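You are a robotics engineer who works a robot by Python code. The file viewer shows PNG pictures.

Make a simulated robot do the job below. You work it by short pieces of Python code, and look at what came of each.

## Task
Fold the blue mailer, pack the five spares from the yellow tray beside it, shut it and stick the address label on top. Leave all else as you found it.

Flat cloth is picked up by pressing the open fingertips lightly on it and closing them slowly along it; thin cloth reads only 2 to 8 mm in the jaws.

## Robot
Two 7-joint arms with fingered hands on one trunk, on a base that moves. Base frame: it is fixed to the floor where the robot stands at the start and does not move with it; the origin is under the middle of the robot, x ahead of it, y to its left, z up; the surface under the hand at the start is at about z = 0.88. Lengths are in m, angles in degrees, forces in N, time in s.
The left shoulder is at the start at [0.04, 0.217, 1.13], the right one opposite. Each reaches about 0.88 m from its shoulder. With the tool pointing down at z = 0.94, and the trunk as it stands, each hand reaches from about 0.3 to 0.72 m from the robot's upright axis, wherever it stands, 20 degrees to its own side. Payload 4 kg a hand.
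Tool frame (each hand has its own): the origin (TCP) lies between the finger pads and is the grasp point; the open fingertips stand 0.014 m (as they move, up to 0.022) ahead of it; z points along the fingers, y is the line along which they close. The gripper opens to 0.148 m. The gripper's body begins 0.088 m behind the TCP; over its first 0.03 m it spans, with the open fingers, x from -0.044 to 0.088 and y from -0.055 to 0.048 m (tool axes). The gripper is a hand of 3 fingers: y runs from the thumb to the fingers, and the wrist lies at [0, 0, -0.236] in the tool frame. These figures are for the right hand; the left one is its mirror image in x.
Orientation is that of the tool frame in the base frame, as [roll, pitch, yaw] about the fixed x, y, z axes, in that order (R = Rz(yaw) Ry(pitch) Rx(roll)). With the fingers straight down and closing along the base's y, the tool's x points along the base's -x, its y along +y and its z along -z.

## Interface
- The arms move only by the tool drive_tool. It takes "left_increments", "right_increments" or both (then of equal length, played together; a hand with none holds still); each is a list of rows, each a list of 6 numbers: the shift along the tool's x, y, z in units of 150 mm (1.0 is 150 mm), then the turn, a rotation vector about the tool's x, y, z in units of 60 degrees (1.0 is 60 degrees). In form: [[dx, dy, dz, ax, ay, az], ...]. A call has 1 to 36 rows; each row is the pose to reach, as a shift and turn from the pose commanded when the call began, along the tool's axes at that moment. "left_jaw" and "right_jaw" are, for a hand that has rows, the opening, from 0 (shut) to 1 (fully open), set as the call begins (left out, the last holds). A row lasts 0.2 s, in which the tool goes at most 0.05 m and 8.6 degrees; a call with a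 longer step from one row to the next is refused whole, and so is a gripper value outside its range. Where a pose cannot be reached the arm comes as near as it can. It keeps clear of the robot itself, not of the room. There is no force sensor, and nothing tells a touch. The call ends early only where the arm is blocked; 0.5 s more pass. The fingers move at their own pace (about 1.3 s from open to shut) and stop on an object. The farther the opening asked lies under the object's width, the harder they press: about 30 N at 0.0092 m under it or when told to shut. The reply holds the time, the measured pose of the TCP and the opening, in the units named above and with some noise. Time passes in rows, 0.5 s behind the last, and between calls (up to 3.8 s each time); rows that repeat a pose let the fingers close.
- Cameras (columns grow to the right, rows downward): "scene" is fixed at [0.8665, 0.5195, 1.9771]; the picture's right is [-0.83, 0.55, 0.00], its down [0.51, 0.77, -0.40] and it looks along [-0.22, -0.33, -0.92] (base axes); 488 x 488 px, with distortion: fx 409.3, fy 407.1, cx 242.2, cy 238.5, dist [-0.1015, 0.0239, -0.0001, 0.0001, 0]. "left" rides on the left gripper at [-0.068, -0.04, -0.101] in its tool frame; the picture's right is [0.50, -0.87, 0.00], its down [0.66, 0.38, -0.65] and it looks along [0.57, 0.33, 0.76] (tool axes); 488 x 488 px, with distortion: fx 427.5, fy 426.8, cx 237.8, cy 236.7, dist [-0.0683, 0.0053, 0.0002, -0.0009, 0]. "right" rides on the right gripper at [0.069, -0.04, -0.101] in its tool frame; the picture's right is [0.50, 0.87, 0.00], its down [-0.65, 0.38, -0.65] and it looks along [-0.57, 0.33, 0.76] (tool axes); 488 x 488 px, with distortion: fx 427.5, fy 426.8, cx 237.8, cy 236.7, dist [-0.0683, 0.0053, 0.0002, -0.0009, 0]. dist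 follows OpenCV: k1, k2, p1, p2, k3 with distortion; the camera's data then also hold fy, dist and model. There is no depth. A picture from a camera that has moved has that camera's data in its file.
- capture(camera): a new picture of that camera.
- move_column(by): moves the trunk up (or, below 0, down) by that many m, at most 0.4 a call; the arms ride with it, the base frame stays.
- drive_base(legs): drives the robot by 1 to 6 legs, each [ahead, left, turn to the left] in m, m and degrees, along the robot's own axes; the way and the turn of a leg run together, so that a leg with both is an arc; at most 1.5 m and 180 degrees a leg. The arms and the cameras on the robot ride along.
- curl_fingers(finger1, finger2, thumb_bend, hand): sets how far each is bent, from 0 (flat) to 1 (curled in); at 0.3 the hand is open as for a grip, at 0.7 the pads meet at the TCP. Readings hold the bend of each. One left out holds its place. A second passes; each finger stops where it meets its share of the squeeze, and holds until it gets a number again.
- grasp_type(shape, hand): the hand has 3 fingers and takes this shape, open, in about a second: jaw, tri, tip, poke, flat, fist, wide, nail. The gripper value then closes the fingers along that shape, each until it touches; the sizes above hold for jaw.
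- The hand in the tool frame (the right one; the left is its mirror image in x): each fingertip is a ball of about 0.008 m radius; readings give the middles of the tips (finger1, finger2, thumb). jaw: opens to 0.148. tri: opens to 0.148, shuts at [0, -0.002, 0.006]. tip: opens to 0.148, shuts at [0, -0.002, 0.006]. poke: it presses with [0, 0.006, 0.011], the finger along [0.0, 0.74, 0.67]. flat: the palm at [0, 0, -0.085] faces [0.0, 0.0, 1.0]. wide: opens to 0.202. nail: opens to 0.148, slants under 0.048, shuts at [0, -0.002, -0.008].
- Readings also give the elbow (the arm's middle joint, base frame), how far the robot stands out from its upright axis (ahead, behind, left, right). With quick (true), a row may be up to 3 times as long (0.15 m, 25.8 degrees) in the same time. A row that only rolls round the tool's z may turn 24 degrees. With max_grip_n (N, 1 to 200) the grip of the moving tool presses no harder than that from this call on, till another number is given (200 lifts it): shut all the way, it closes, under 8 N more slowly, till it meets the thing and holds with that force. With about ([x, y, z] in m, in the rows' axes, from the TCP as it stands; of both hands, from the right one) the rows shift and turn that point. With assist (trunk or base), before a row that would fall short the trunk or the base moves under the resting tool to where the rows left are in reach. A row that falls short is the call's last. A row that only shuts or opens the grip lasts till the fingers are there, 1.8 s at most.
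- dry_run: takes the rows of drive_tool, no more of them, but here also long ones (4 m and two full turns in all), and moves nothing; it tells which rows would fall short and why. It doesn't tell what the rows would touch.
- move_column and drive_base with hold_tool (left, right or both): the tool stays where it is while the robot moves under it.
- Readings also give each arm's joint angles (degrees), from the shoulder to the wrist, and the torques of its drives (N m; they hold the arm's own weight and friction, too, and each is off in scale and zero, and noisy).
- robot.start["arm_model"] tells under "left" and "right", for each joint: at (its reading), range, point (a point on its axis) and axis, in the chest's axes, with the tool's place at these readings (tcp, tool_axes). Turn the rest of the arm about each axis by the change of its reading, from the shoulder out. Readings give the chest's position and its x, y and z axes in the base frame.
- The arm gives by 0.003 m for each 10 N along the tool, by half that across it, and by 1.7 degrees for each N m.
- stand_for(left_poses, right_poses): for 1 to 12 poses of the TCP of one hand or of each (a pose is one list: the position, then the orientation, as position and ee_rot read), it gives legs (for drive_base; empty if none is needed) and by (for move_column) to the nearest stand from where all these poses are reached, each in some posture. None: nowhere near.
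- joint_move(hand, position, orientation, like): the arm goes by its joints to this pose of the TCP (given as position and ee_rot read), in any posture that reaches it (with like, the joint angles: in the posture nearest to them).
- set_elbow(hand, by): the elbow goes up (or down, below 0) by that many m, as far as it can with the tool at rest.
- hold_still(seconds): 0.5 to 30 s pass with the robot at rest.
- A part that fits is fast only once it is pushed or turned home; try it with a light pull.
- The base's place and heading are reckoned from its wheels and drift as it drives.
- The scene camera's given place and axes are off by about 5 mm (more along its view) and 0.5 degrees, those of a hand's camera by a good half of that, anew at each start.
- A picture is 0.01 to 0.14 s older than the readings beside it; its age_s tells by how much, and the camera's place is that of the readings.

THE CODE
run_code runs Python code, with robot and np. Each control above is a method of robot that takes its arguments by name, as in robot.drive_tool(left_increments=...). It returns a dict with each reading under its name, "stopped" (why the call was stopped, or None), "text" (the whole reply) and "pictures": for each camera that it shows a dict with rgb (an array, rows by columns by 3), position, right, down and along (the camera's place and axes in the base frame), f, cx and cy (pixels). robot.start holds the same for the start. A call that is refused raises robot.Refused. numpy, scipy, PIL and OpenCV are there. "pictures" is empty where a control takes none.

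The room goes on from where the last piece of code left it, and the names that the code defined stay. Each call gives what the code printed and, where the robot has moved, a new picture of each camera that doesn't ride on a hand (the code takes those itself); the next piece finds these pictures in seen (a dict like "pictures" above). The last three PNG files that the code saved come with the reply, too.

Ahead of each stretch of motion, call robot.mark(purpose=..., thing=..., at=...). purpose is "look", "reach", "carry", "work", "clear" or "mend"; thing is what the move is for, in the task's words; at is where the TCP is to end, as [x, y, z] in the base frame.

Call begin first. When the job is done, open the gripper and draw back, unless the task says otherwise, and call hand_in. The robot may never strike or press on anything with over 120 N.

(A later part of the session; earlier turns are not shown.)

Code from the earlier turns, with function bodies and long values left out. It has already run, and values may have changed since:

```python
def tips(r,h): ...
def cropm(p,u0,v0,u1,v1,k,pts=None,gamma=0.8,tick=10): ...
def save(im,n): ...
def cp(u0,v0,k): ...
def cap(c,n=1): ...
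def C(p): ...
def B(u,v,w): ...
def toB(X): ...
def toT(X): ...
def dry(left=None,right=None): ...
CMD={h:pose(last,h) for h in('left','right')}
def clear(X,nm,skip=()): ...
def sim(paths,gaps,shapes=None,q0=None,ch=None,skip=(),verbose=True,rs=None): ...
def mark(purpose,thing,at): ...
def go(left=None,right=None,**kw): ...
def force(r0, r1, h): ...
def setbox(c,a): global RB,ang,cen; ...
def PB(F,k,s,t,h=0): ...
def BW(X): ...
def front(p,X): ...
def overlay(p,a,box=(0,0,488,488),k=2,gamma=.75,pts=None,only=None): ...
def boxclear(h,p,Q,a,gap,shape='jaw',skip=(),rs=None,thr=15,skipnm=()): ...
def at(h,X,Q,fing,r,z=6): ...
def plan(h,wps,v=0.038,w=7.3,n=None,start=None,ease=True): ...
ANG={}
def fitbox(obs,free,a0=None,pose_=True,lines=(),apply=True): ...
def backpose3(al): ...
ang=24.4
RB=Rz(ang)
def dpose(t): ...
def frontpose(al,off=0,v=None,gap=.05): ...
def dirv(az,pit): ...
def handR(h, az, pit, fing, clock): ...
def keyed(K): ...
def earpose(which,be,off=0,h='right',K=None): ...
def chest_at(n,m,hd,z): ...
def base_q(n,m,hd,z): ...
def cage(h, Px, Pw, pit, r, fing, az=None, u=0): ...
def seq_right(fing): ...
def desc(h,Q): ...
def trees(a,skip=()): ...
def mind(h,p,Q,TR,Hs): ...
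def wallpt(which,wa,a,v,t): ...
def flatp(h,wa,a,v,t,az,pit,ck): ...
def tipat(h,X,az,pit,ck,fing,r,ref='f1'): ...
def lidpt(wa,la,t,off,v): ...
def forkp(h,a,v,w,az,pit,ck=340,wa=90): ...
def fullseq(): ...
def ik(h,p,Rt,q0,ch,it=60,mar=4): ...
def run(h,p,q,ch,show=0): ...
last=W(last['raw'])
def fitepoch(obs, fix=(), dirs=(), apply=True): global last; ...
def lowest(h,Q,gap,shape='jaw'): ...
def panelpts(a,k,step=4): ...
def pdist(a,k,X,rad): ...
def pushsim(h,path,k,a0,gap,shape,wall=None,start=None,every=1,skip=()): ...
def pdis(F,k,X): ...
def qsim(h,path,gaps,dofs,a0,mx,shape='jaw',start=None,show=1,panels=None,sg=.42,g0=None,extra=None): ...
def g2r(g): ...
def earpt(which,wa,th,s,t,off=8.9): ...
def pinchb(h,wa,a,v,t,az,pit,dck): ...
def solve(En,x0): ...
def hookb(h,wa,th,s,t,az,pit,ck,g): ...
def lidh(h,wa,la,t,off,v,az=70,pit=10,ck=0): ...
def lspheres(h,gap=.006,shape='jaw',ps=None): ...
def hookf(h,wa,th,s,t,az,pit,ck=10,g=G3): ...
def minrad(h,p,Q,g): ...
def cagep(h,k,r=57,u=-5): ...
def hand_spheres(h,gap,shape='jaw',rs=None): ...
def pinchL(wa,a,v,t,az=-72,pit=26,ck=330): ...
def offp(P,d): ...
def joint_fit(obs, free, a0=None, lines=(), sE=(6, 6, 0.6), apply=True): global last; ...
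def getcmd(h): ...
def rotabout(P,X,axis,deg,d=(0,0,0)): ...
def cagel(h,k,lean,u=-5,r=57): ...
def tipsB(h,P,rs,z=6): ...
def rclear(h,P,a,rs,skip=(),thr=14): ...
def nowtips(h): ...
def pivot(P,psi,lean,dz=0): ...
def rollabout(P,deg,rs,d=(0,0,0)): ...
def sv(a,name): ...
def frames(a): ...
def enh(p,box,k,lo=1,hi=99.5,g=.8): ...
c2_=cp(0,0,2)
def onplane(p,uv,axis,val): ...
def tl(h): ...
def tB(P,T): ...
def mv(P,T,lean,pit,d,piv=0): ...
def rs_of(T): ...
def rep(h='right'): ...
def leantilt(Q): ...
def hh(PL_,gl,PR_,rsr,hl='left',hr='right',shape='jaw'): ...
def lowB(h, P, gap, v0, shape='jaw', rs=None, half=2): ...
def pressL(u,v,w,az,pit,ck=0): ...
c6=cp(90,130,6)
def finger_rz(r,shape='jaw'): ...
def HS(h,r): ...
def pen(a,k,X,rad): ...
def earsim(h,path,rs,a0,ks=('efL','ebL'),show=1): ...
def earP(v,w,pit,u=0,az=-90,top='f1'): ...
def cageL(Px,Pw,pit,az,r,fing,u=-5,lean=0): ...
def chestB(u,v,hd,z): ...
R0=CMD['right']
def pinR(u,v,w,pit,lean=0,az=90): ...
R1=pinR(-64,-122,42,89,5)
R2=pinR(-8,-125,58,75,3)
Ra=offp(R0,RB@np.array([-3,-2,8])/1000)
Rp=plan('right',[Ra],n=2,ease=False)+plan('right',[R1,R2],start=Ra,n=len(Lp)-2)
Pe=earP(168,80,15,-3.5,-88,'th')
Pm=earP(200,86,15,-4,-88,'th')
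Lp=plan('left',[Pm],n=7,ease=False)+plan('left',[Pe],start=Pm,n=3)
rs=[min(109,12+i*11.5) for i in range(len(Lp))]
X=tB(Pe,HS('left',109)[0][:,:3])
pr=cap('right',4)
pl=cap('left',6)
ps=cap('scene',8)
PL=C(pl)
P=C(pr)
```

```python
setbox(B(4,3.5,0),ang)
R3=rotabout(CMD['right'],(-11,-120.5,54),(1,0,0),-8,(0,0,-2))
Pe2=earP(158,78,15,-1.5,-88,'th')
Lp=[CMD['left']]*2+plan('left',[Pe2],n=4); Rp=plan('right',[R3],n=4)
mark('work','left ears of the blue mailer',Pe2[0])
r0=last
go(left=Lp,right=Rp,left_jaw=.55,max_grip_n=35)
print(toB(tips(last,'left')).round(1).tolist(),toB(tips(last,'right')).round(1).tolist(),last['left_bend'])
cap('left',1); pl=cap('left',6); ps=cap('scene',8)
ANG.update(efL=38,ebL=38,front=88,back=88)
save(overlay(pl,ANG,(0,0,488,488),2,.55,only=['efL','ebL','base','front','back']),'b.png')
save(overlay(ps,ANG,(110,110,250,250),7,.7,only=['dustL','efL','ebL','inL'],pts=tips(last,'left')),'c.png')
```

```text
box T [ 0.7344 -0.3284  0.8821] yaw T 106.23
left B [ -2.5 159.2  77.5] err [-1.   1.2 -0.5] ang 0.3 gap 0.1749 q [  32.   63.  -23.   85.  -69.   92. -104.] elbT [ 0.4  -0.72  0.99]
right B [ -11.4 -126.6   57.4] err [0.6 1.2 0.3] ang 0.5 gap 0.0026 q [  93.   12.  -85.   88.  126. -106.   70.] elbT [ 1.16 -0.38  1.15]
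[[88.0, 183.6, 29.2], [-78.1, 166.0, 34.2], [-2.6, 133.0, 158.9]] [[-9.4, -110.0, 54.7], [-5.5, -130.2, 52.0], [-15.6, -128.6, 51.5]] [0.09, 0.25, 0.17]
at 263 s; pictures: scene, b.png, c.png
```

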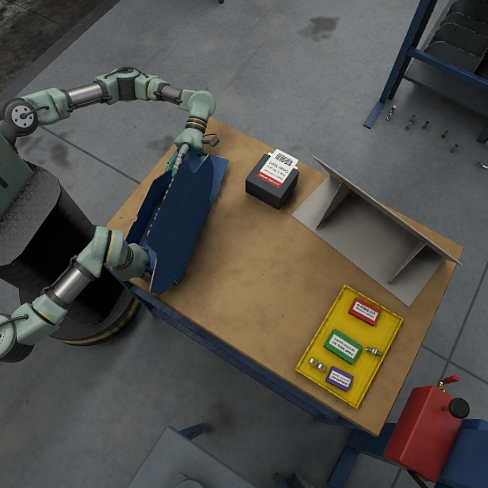

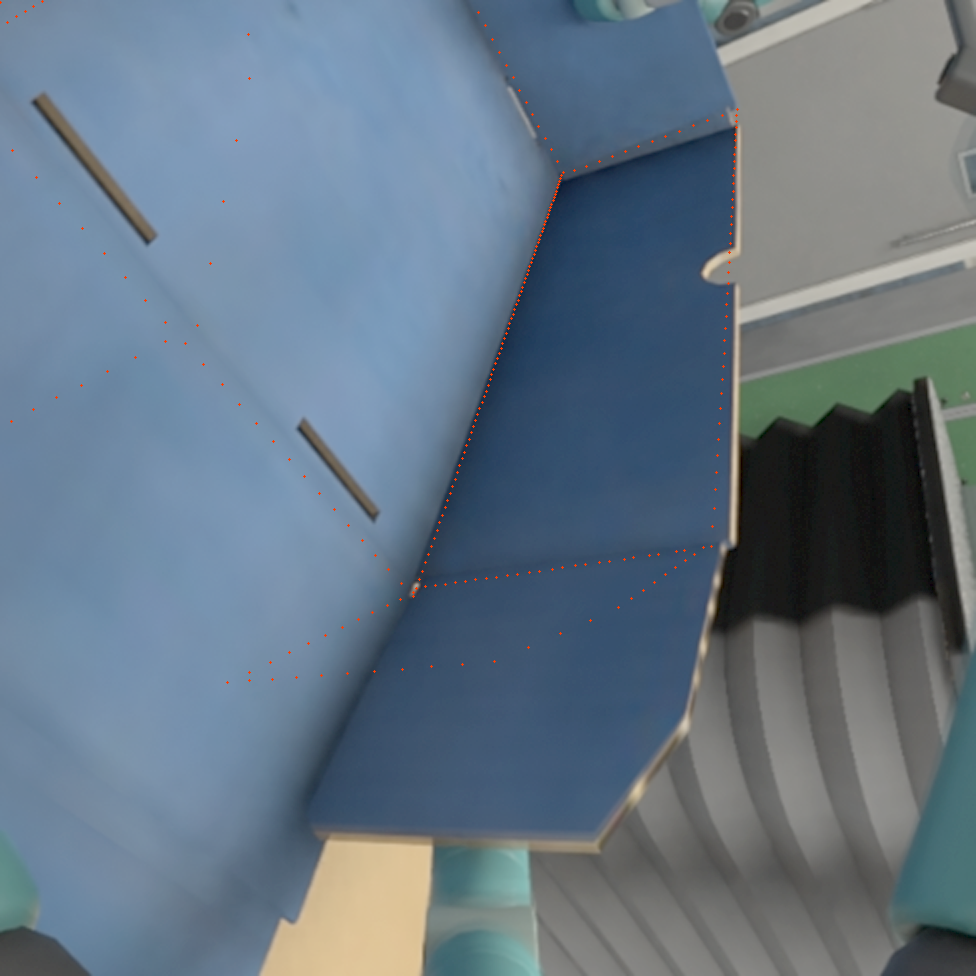

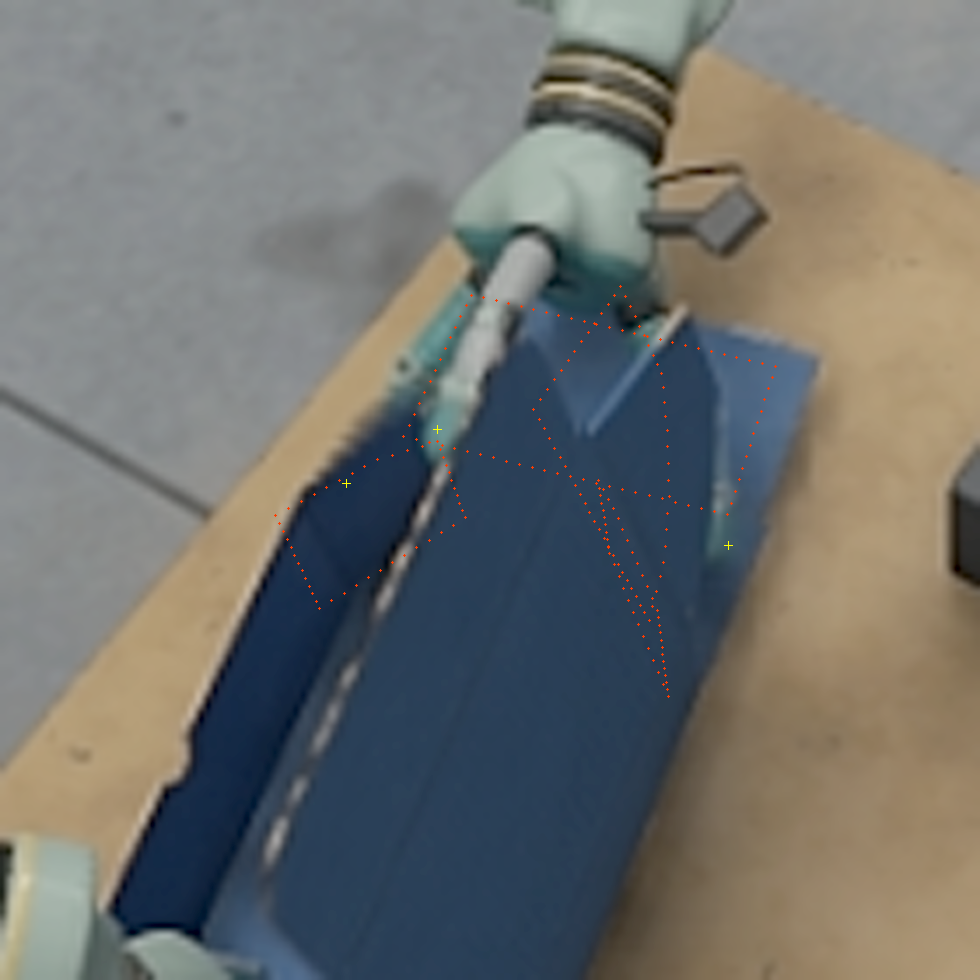

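```python
print(toB(nowtips('left')).round(1).tolist())
pl=cap('left',6); ps=cap('scene',8); pr=cap('right',3)
save(overlay(pl,ANG,(0,0,488,488),2,.55,only=['efL','ebL','base','front','back']),'b.png')
save(overlay(ps,ANG,(110,110,250,250),7,.7,only=['dustL','efL','ebL','inL'],pts=nowtips('left')),'c.png')
save(overlay(pr,ANG,(0,0,488,488),2,.55,only=['inR','base','front','back']),'a.png')
```

```text
[[61.6, 161.9, 41.9], [-52.4, 157.5, 48.9], [-0.8, 138.2, 130.9]]
at 264 s; pictures: scene, b.png, c.png, a.png
```

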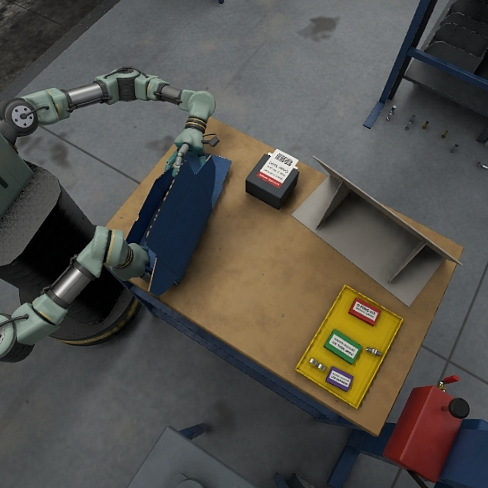

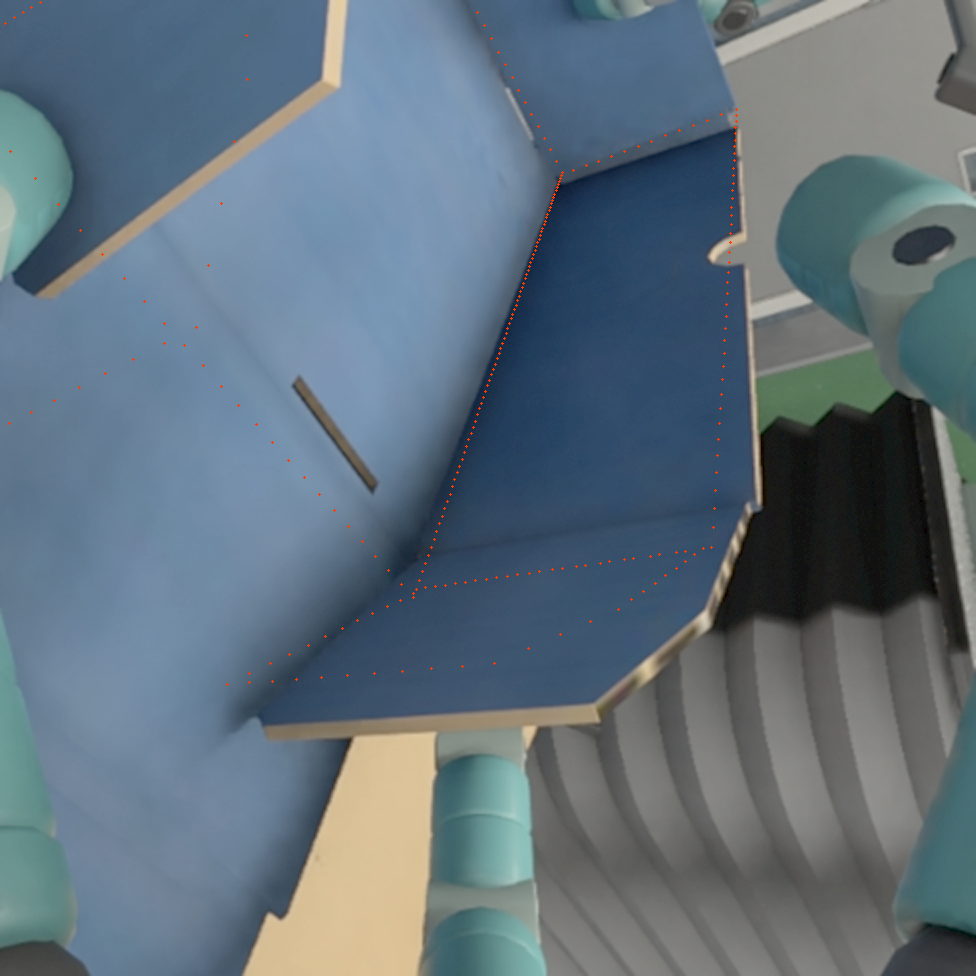

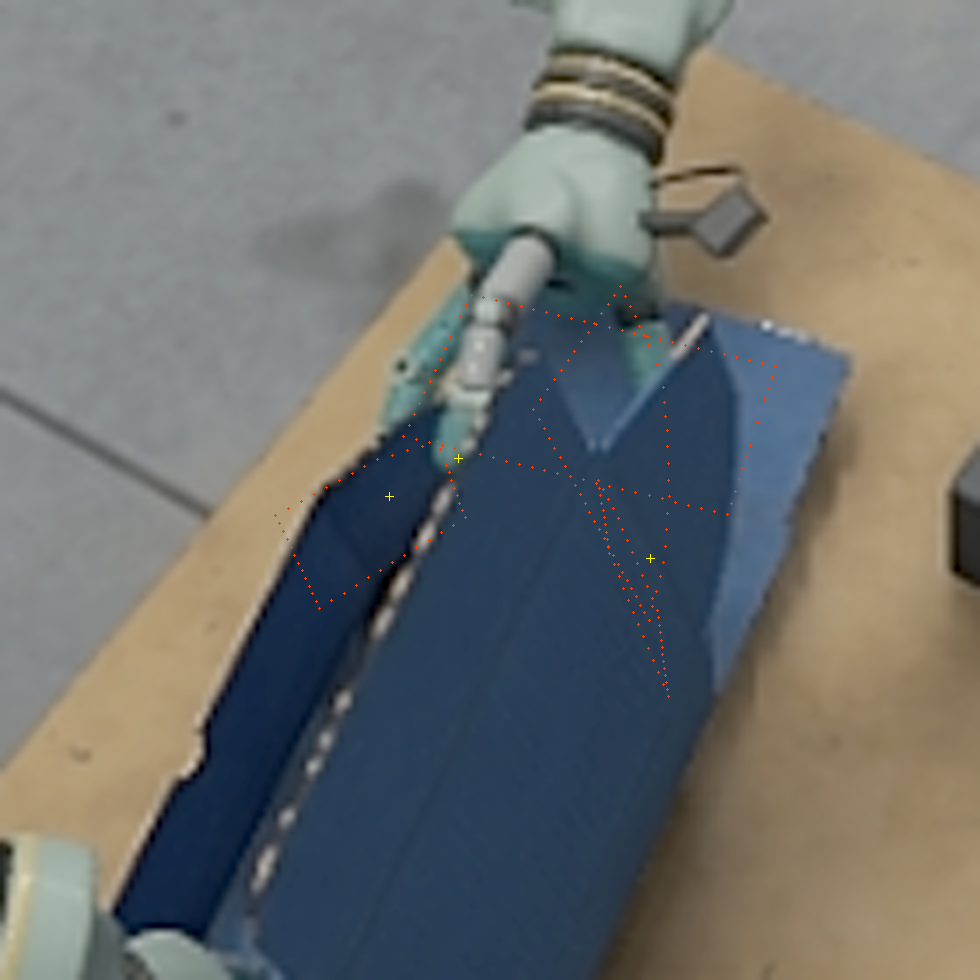

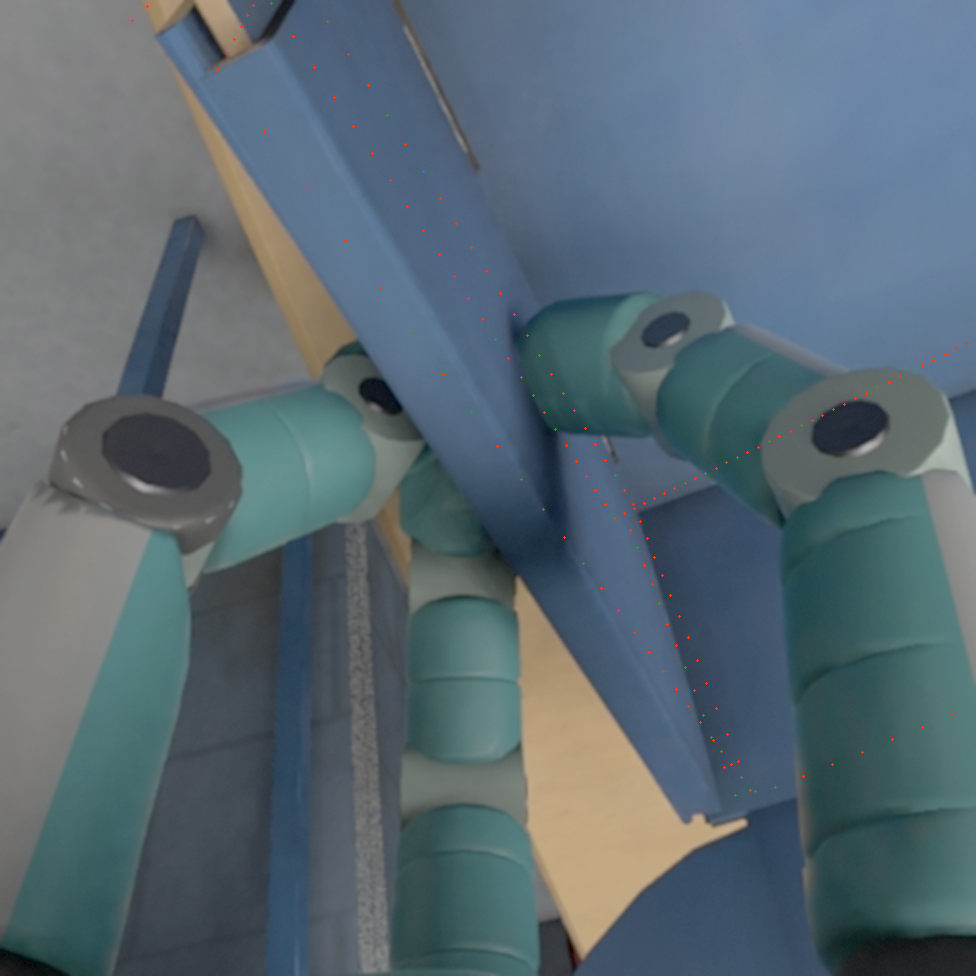

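```python
PL=C(pl); P=C(pr); c7=cp(110,110,7)
for w in (4,8,12): print(w,'slot',[onplane(PL,c2_(*uv),2,w).round(1).tolist() for uv in [(297,380),(374,487),(416,560)]],'top',onplane(PL,c2_(757,507),2,82+w).round(1),'earF end',onplane(PL,c2_(266,735),2,3+w).round(1),onplane(PL,c2_(597,716),2,64.5+w).round(1),'earB end',onplane(PL,c2_(45,294),2,3+w).round(1),onplane(PL,c2_(331,85),2,64.5+w).round(1))
print('R top',onplane(P,c2_(205,72),2,84).round(1),onplane(P,c2_(270,38),2,84).round(1),onplane(P,c2_(718,812),2,84).round(1),'slot',onplane(P,c2_(398,0),2,0).round(1),onplane(P,c2_(476,168),2,0).round(1),onplane(P,c2_(617,461),2,0).round(1),onplane(P,c2_(638,513),2,0).round(1))
print('scene',[onplane(C(ps),c7(850,357),2,w).round(1) for w in (0,10)])
```

```text
4 slot [[-13.5, 107.2, 4.0], [-48.5, 110.9, 4.0], [-71.8, 116.8, 4.0]] top [-103.    90.4   86. ] earF end [-45.7 183.6   7. ] [-67.2 170.8  68.5] earB end [ 40.2 145.7   7. ] [ 42.6 127.1  68.5]
8 slot [[-11.3, 111.4, 8.0], [-45.2, 114.9, 8.0], [-67.9, 120.7, 8.0]] top [-90.9 102.1  90. ] earF end [-42.5 185.6  11. ] [-60.1 175.2  72.5] earB end [ 40.9 148.8  11. ] [ 43.7 133.9  72.5]
12 slot [[-9.1, 115.5, 12.0], [-42.0, 119.0, 12.0], [-63.9, 124.6, 12.0]] top [-78.8 113.7  94. ] earF end [-39.3 187.5  15. ] [-52.9 179.5  76.5] earB end [ 41.5 151.9  15. ] [ 44.7 140.7  76.5]
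R top [ -76.3 -117.3   84. ] [ -75.5 -111.2   84. ] [  82.1 -124.3   84. ] slot [ -56.5 -104.5    0. ] [ -23.6 -107.7    0. ] [  61.5 -114.2    0. ] [  82.  -116.7    0. ]
scene [array([104.1, 307.7,   0. ]), array([106.3, 301.3,  10. ])]
at 264 s; pictures: none, as the robot has not moved
```

```python
setbox(B(10,0,0),ang-3.7)
X=toB(tips(last,'right')); print(X.round(1).tolist())
R4=rotabout(CMD['right'],(-12,-120,53),(1,0,0),-9,(0,0,-7))
Pa=earP(138,77,15,-2,-89,'th'); Pb=earP(76,73,15,-1,-89,'th')
Lp=[CMD['left']]*3+plan('left',[Pa,Pb],v=.011); Rp=plan('right',[R4],n=3)
print(len(Lp)); earsim('left',Lp,[64]*len(Lp),dict(ANG,efL=20,ebL=30,front=86,back=85),show=2)
mark('work','left ears of the blue mailer',Pb[0])
r0=last
go(left=Lp,right=Rp)
print(toB(tips(last,'left')).round(1).tolist(),toB(tips(last,'right')).round(1).tolist(),last['left_bend'],force(r0,last,'left'),force(r0,last,'right'))
cap('left',1); pl=cap('left',6); ps=cap('scene',8)
ANG.update(efL=152,ebL=152,front=84,back=84)
save(overlay(pl,ANG,(0,0,488,488),2,.55,only=['efL','ebL','base','front','back']),'b.png')
save(overlay(ps,ANG,(90,130,260,310),6,.7,only=['dustL','dustR','efL','ebL','inL','front'],pts=tips(last,'left')),'c.png')
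```

```text
box T [ 0.7316 -0.3188  0.8821] yaw T 102.53
[[-12.2, -111.1, 54.7], [-7.1, -130.9, 52.0], [-17.2, -130.0, 51.5]]
13
0 [-22. 157.  78.] r64 efL  26 f2tip s33 t45 d0 | ebL  30 f1 s84 t46 d4 | 
2 [-22. 157.  78.] r64 efL  26 f2tip s33 t45 d0 | ebL  30 f1 s84 t46 d4 | 
4 [ -9. 146.  78.] r64 efL  53 f2tip s30 t44 d0 | ebL  62 f1tip s48 t42 d1 | 
6 [  2. 132.  77.] r64 efL  82 f2tip s30 t42 d0 | ebL  78 f1tip s29 t42 d0 | 
8 [  6. 114.  75.] r64 efL 115 f2tip s32 t41 d0 | ebL 123 f1tip s19 t41 d0 | dustL:7cam
10 [ 4. 92. 74.] r64 efL 145 f2tip s39 t40 d0 | ebL 153 f1tip s33 t40 d0 | dustL:-12cam
12 [-1. 76. 73.] r64 efL 160 f2tip s49 t39 d0 | ebL 157 f1tip s48 t38 d1 | dustL:-10cam
left B [-1.6 79.3 74.4] err [-0.6  3.3  1.4] ang 0.3 gap 0.1105 q [ 41.  53. -29.  85. -76.  90. -98.] elbT [ 0.43 -0.67  0.97]
right B [ -13.5 -127.8   57.4] err [0.2 0.5 6. ] ang 0.6 gap 0.0031 q [  96.    7.  -90.   83.  129. -112.   74.] elbT [ 1.13 -0.38  1.16]
[[53.7, 82.6, 43.0], [-55.8, 80.7, 42.4], [-1.4, 56.4, 133.6]] [[-10.2, -112.2, 53.0], [-7.4, -132.4, 53.0], [-17.5, -131.0, 51.9]] [0.4, 0.41, 0.4] [-2.6 10.4  1.3] [ 0.5 -1.5  8.2]
at 268 s; pictures: scene, b.png, c.png
```

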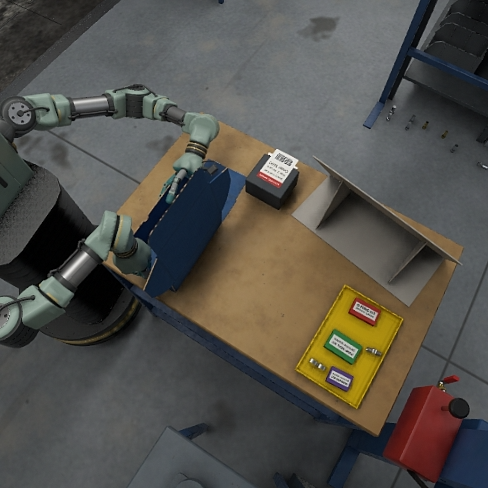

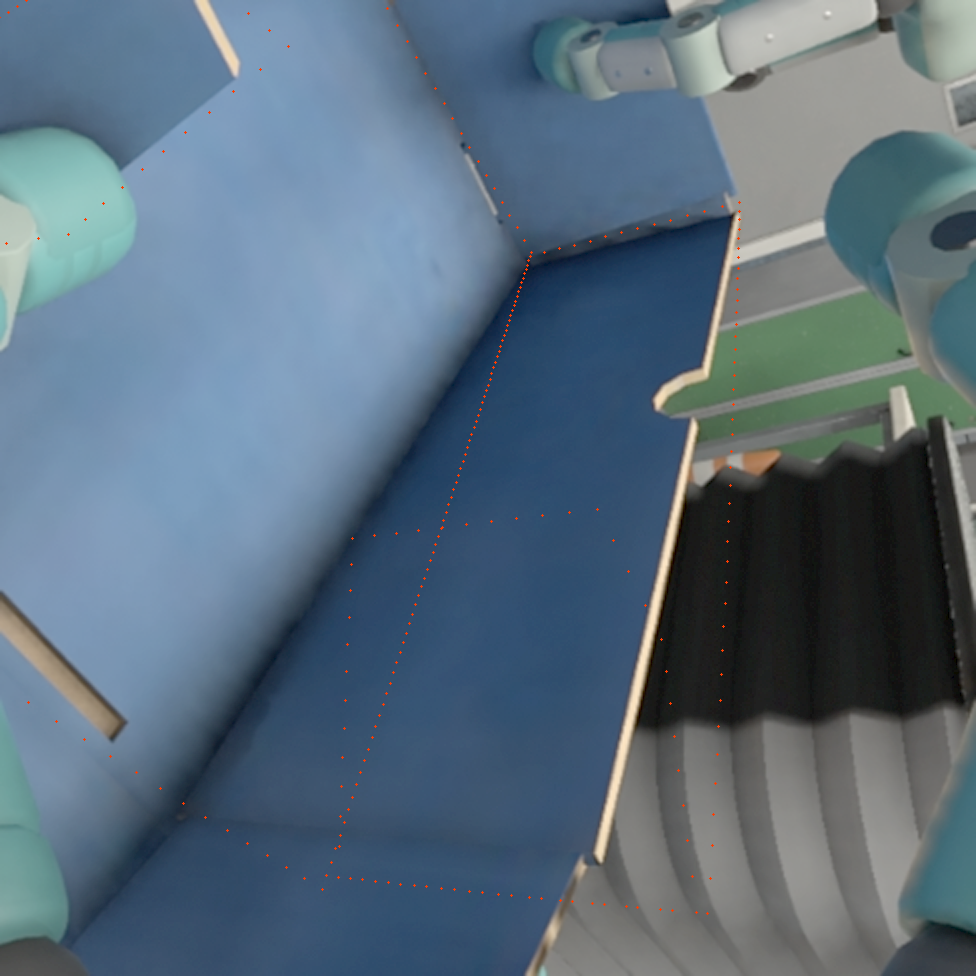

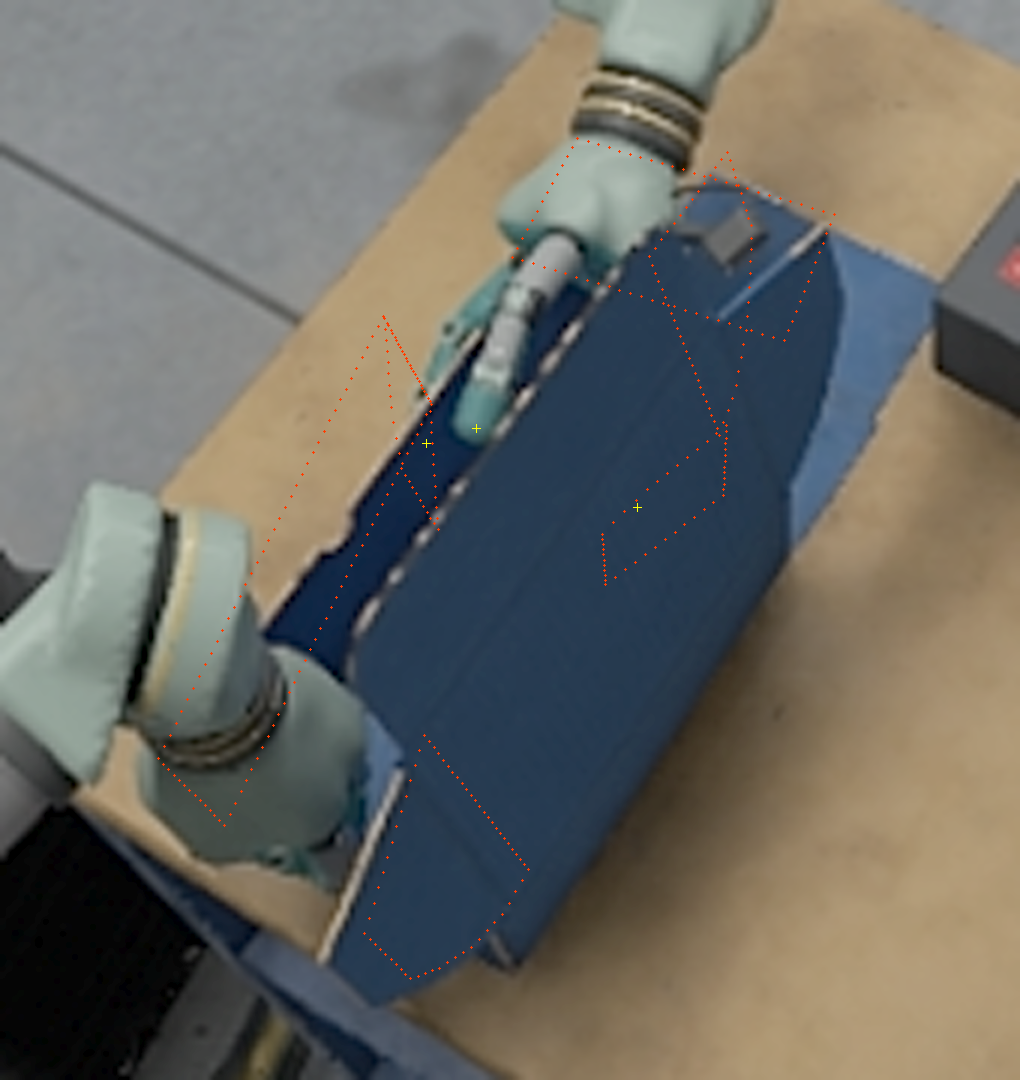

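```python
pl=cap('left',6); ps_old=ps; ps=cap('scene',10); pr=cap('right',4)
ps0=seen['scene']
save(cropm(ps,190,130,320,230,8,None,.7),'a.png')
obs=[('dustL',74,122,ps,c6(827,222)),('lid',154,112,ps,c6(718,322)),('lid',154,-112,ps,c6(403,752)),('dustR',74,122,ps,c6(322,962)),('base',79.5,-123,ps,c6(515,970)),('inL',80,-73,ps,c6(715,177)),('outL',84,79.5,ps,c6(876,422)),
 ('base',-79.5,121.5,pl,c2_(183,815)),('front',82.5,120,pl,c2_(600,858)),('front',82.5,-120,pl,c2_(738,213)),('base',-78.6,-119,pl,c2_(530,265)),('ebL',75,64.5,pl,c2_(235,72))]
fitbox(obs,['back','lid','ebL','front'],dict(ANG,ebL=110))
ANG.update(efL=12)
save(overlay(pl,ANG,(0,0,488,488),2,.55,only=['efL','ebL','base','front','back']),'b.png')
save(overlay(ps,ANG,(90,130,260,310),6,.7,only=['dustL','dustR','efL','ebL','inL','front'],pts=tips(last,'left')),'c.png')
print(toT(BW(PB(frames(ANG),'inL',80,73))).round(3),toT(BW(PB(frames(ANG),'inL',0,76))).round(3)); print(toB(tips(last,'left')).round(1).tolist(),toB(tips(last,'right')).round(1).tolist(),desc('left',CMD['left'][1]),leantilt(CMD['right'][1]))
```

```text
res [-0.9  0.8 -0.2 -1.  -0.1  3.  -0.8  0.5 -1.   1.3 -2.2 -0.4 -1.1  0.4
 -2.5  2.3  2.8 -1.9  0.3  0.6 -3.9  0.6 -0.  -0. ] shift B [19.8 -7.5] turn -9.85 {'back': np.float64(84.7), 'lid': np.float64(12.0), 'ebL': np.float64(119.6), 'front': np.float64(84.6)}
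box T [ 0.7346 -0.2979  0.8821] yaw T 92.68
[ 0.438 -0.239  0.882] [ 0.517 -0.232  0.882]
[[18.1, 94.6, 43.0], [-89.5, 74.0, 42.4], [-31.7, 59.3, 133.6]] [[-11.6, -108.3, 53.0], [-5.4, -127.7, 53.0], [-15.6, -128.0, 51.9]] (-79, 15, {'th': 0, 'f1': 240, 'f2': 120}) (np.float64(2.7), np.float64(1.4))
at 268 s; pictures: a.png, b.png, c.png
```

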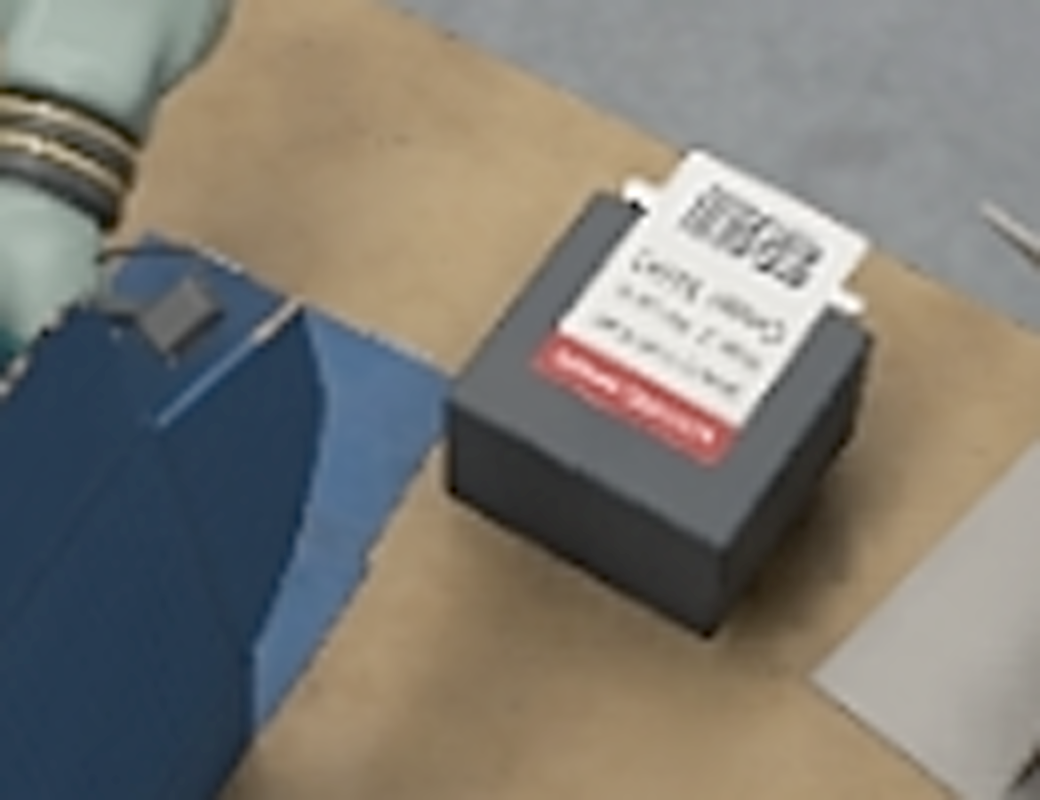

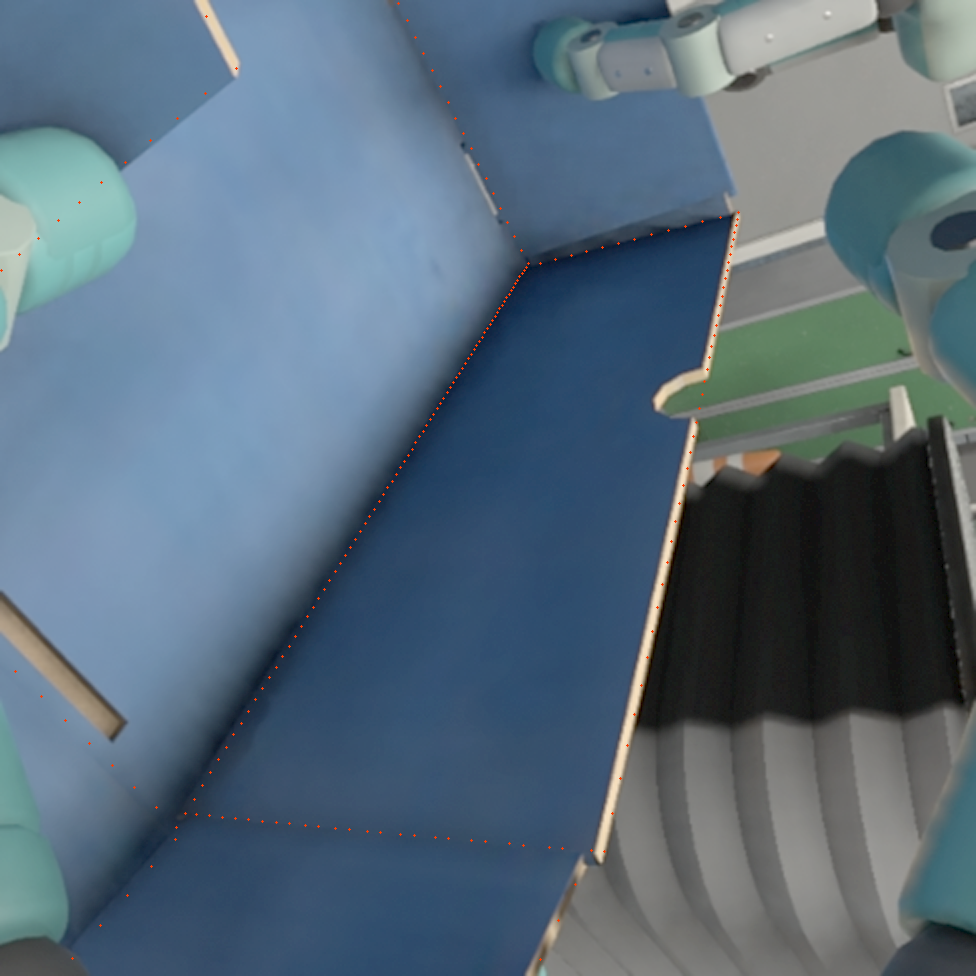

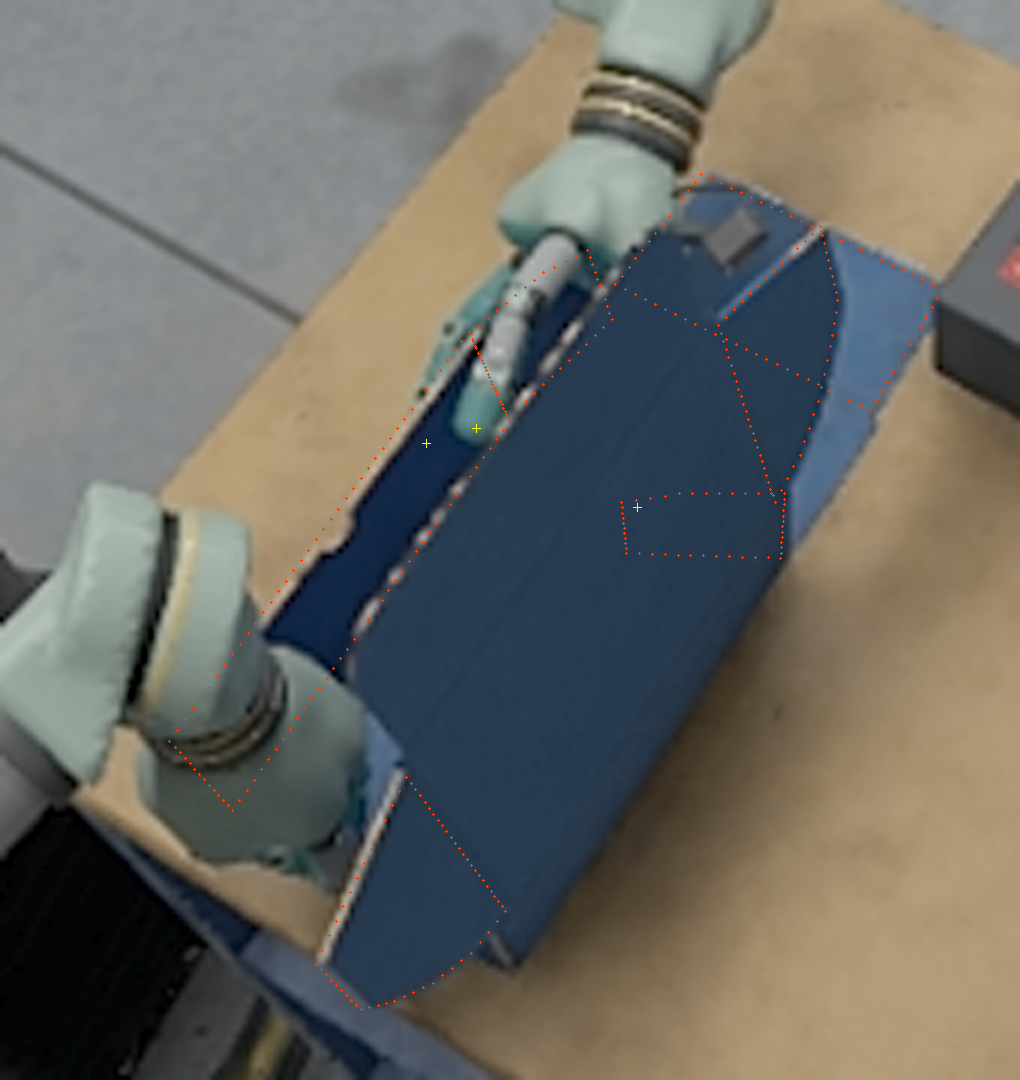

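```python
def f2at(X,az=-86,pit=15,r=64): return at('left',np.array(X,float),handR('left',az,pit,'th',0),'f2',r)
ANG.update(efL=12,ebL=120)
keys=[f2at((-95,110,42),-81),f2at((-90,184,42),-84)]
Lp=plan('left',keys,v=.022)
R5=rotabout(CMD['right'],(-11,-118,53),(1,0,0),-3.5,(0,0,-56))
Rp=plan('right',[R5],n=len(Lp))
print(len(Lp),toB(R5[0]).round(1),leantilt(R5[1]),rclear('right',offp(R5,[0,0,.017]),ANG,[15,11,11],thr=12))
A_=earsim('left',Lp,[64]*len(Lp),ANG)
keys2=[f2at((-66,178,42),-85),f2at((-50,157,42),-86),f2at((-48,128,42),-86),f2at((-52,95,41),-86),f2at((-55,66,40),-86)]
Lq=plan('left',keys2,v=.012,start=Lp[-1]); earsim('left',Lq,[64]*len(Lq),dict(A_,front=86,back=85))
sim({'left':Lp+Lq,'right':Rp},{'left':.111,'right':.012}); dry(left=Lp+Lq,right=Rp)
```

```text
7 [ -12.3 -124.8   -4.2] (np.float64(2.7), np.float64(4.9)) base:-3f1tip efR:-0f2tip ebR:-2f2 outR:-5f2 topR:-5f2 inR:-4f1tip
0 [-37.  88.  73.] r64 efL  20 f2 s50 t80 d0 | ebL 120 f1tip s67 t35 d6 | front:-1f2tip
1 [-39. 107.  74.] r64 efL  12 f2 s61 t77 d2 | ebL 120 f1tip s60 t36 d23 | front:1f2tip
2 [-40. 125.  74.] r64 efL  12 f2tip s-3 t43 d2 | ebL 120 f1tip s52 t36 d38 | front:2f2tip
3 [-40. 144.  74.] r64 efL  12 f2tip s16 t43 d5 | ebL 120 f1tip s42 t36 d54 | 
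4 [-38. 162.  74.] r64 efL  12 f2tip s35 t43 d8 | ebL 120 f1tip s32 t36 d68 | 
5 [-36. 180.  74.] r64 efL  12 f2tip s54 t43 d10 | ebL 120 f1tip s21 t36 d82 | 
6 [-35. 187.  74.] r64 efL  12 f2tip s61 t43 d10 | ebL 120 f1tip s17 t36 d87 | 
0 [-29. 187.  74.] r64 efL  12 f2tip s62 t42 d5 | ebL 120 f1tip s12 t37 d84 | 
1 [-19. 184.  74.] r64 efL  17 f2tip s61 t42 d0 | ebL 120 f1tip s5 t38 d76 | 
2 [-10. 180.  74.] r64 efL  26 f2tip s59 t41 d0 | ebL 120 f1tip s-1 t39 d67 | 
3 [ -2. 173.  74.] r64 efL  36 f2tip s56 t40 d0 | ebL 120 f1tip s-4 t40 d57 | 
4 [  3. 163.  74.] r64 efL  47 f2tip s51 t40 d0 | ebL 120 f1tip s-4 t40 d46 | 
5 [  7. 154.  74.] r64 efL  58 f2tip s46 t40 d0 | ebL 120 f1tip s-2 t40 d36 | 
6 [  8. 144.  74.] r64 efL  71 f2tip s40 t40 d0 | ebL 120 f1tip s2 t40 d26 | 
7 [  8. 133.  74.] r64 efL  88 f2tip s35 t40 d0 | ebL 120 f1tip s8 t40 d17 | 
8 [  7. 122.  74.] r64 efL 105 f2tip s32 t40 d0 | ebL 120 f1tip s14 t40 d8 | 
9 [  6. 112.  74.] r64 efL 123 f2tip s32 t39 d0 | ebL 120 f1tip s20 t40 d0 | dustL:9cam
10 [  4. 102.  74.] r64 efL 138 f2tip s35 t39 d0 | ebL 138 f1tip s25 t39 d0 | dustL:1cam
11 [ 3. 91. 73.] r64 efL 149 f2tip s41 t39 d0 | ebL 149 f1tip s32 t39 d0 | dustL:-5cam
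12 [ 2. 81. 73.] r64 efL 156 f2tip s48 t39 d0 | ebL 155 f1tip s40 t38 d0 | dustL:-6cam
13 [ 1. 71. 73.] r64 efL 162 f2 s49 t40 d1 | ebL 159 f1tip s49 t38 d0 | dustL:-5cam
14 [ 0. 67. 72.] r64 efL 163 f2 s52 t40 d0 | ebL 160 f1tip s53 t38 d0 | dustL:-5cam
left 22 rows err 0.0000 q [  55.   47.  -45.   70.  -75.   99. -110.] elb [ 0.45 -0.61  0.99] wr [ 0.44 -0.33  1.02]
right 7 rows err 0.0001 q [  90.    5.  -93.   81.  123. -111.   73.] elb [ 1.11 -0.38  1.13] wr [ 0.84 -0.32  1.11]
   l-disp 38 f1@11 | l-table 33 f1tip@21 | r-table -18 f1tip@6
DRY: ok
at 268 s; pictures: scene
```

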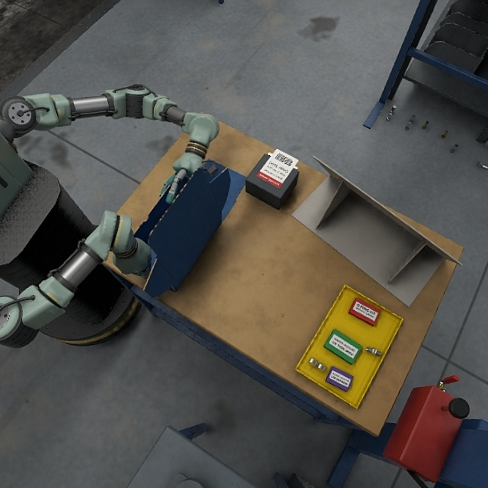

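```python
R5=rotabout(CMD['right'],(-11,-118,53),(1,0,0),-1.5,(0,0,-56))
Rp=plan('right',[R5],n=8); Lp=plan('left',keys,n=8)
mark('mend','left front ear of the blue mailer (right hand holds the box down)',Lp[-1][0])
r0=last
go(left=Lp,right=Rp,max_grip_n=16)
print(toB(tips(last,'left')).round(1).tolist(),toB(tips(last,'right')).round(1).tolist(),force(r0,last,'right'))
cap('left',1); pl=cap('left',6); ps=cap('scene',8); pr=cap('right',4)
ANG.update(efL=12,ebL=64)
save(overlay(pl,ANG,(0,0,488,488),2,.55,only=['efL','ebL','base','front','back']),'b.png')
save(overlay(ps,ANG,(90,130,260,310),6,.7,only=['dustL','dustR','efL','ebL','inL','front'],pts=tips(last,'left')),'c.png')
save(overlay(pr,ANG,(0,0,488,488),2,.55,only=['inR','base','front','back']),'a.png')
```

```text
left B [-35.7 186.4  74.8] err [-1.1 -1.   0.4] ang 0.2 gap 0.1103 q [  56.   54.  -42.   55.  -83.  121. -130.] elbT [ 0.43 -0.64  1.02]
right B [ -11.8 -123.9   12.3] err [ 0.5  0.9 16.7] ang 1.1 gap 0.0046 q [  91.    6.  -92.   82.  123. -110.   72.] elbT [ 1.13 -0.37  1.14]
[[19.0, 195.3, 42.0], [-89.8, 182.8, 42.8], [-33.3, 163.6, 134.0]] [[-9.0, -109.0, 10.9], [-6.6, -128.4, 9.0], [-15.7, -127.9, 6.2]] [-3.3 -3.  22.7]
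at 270 s; pictures: scene, b.png, c.png, a.png
```

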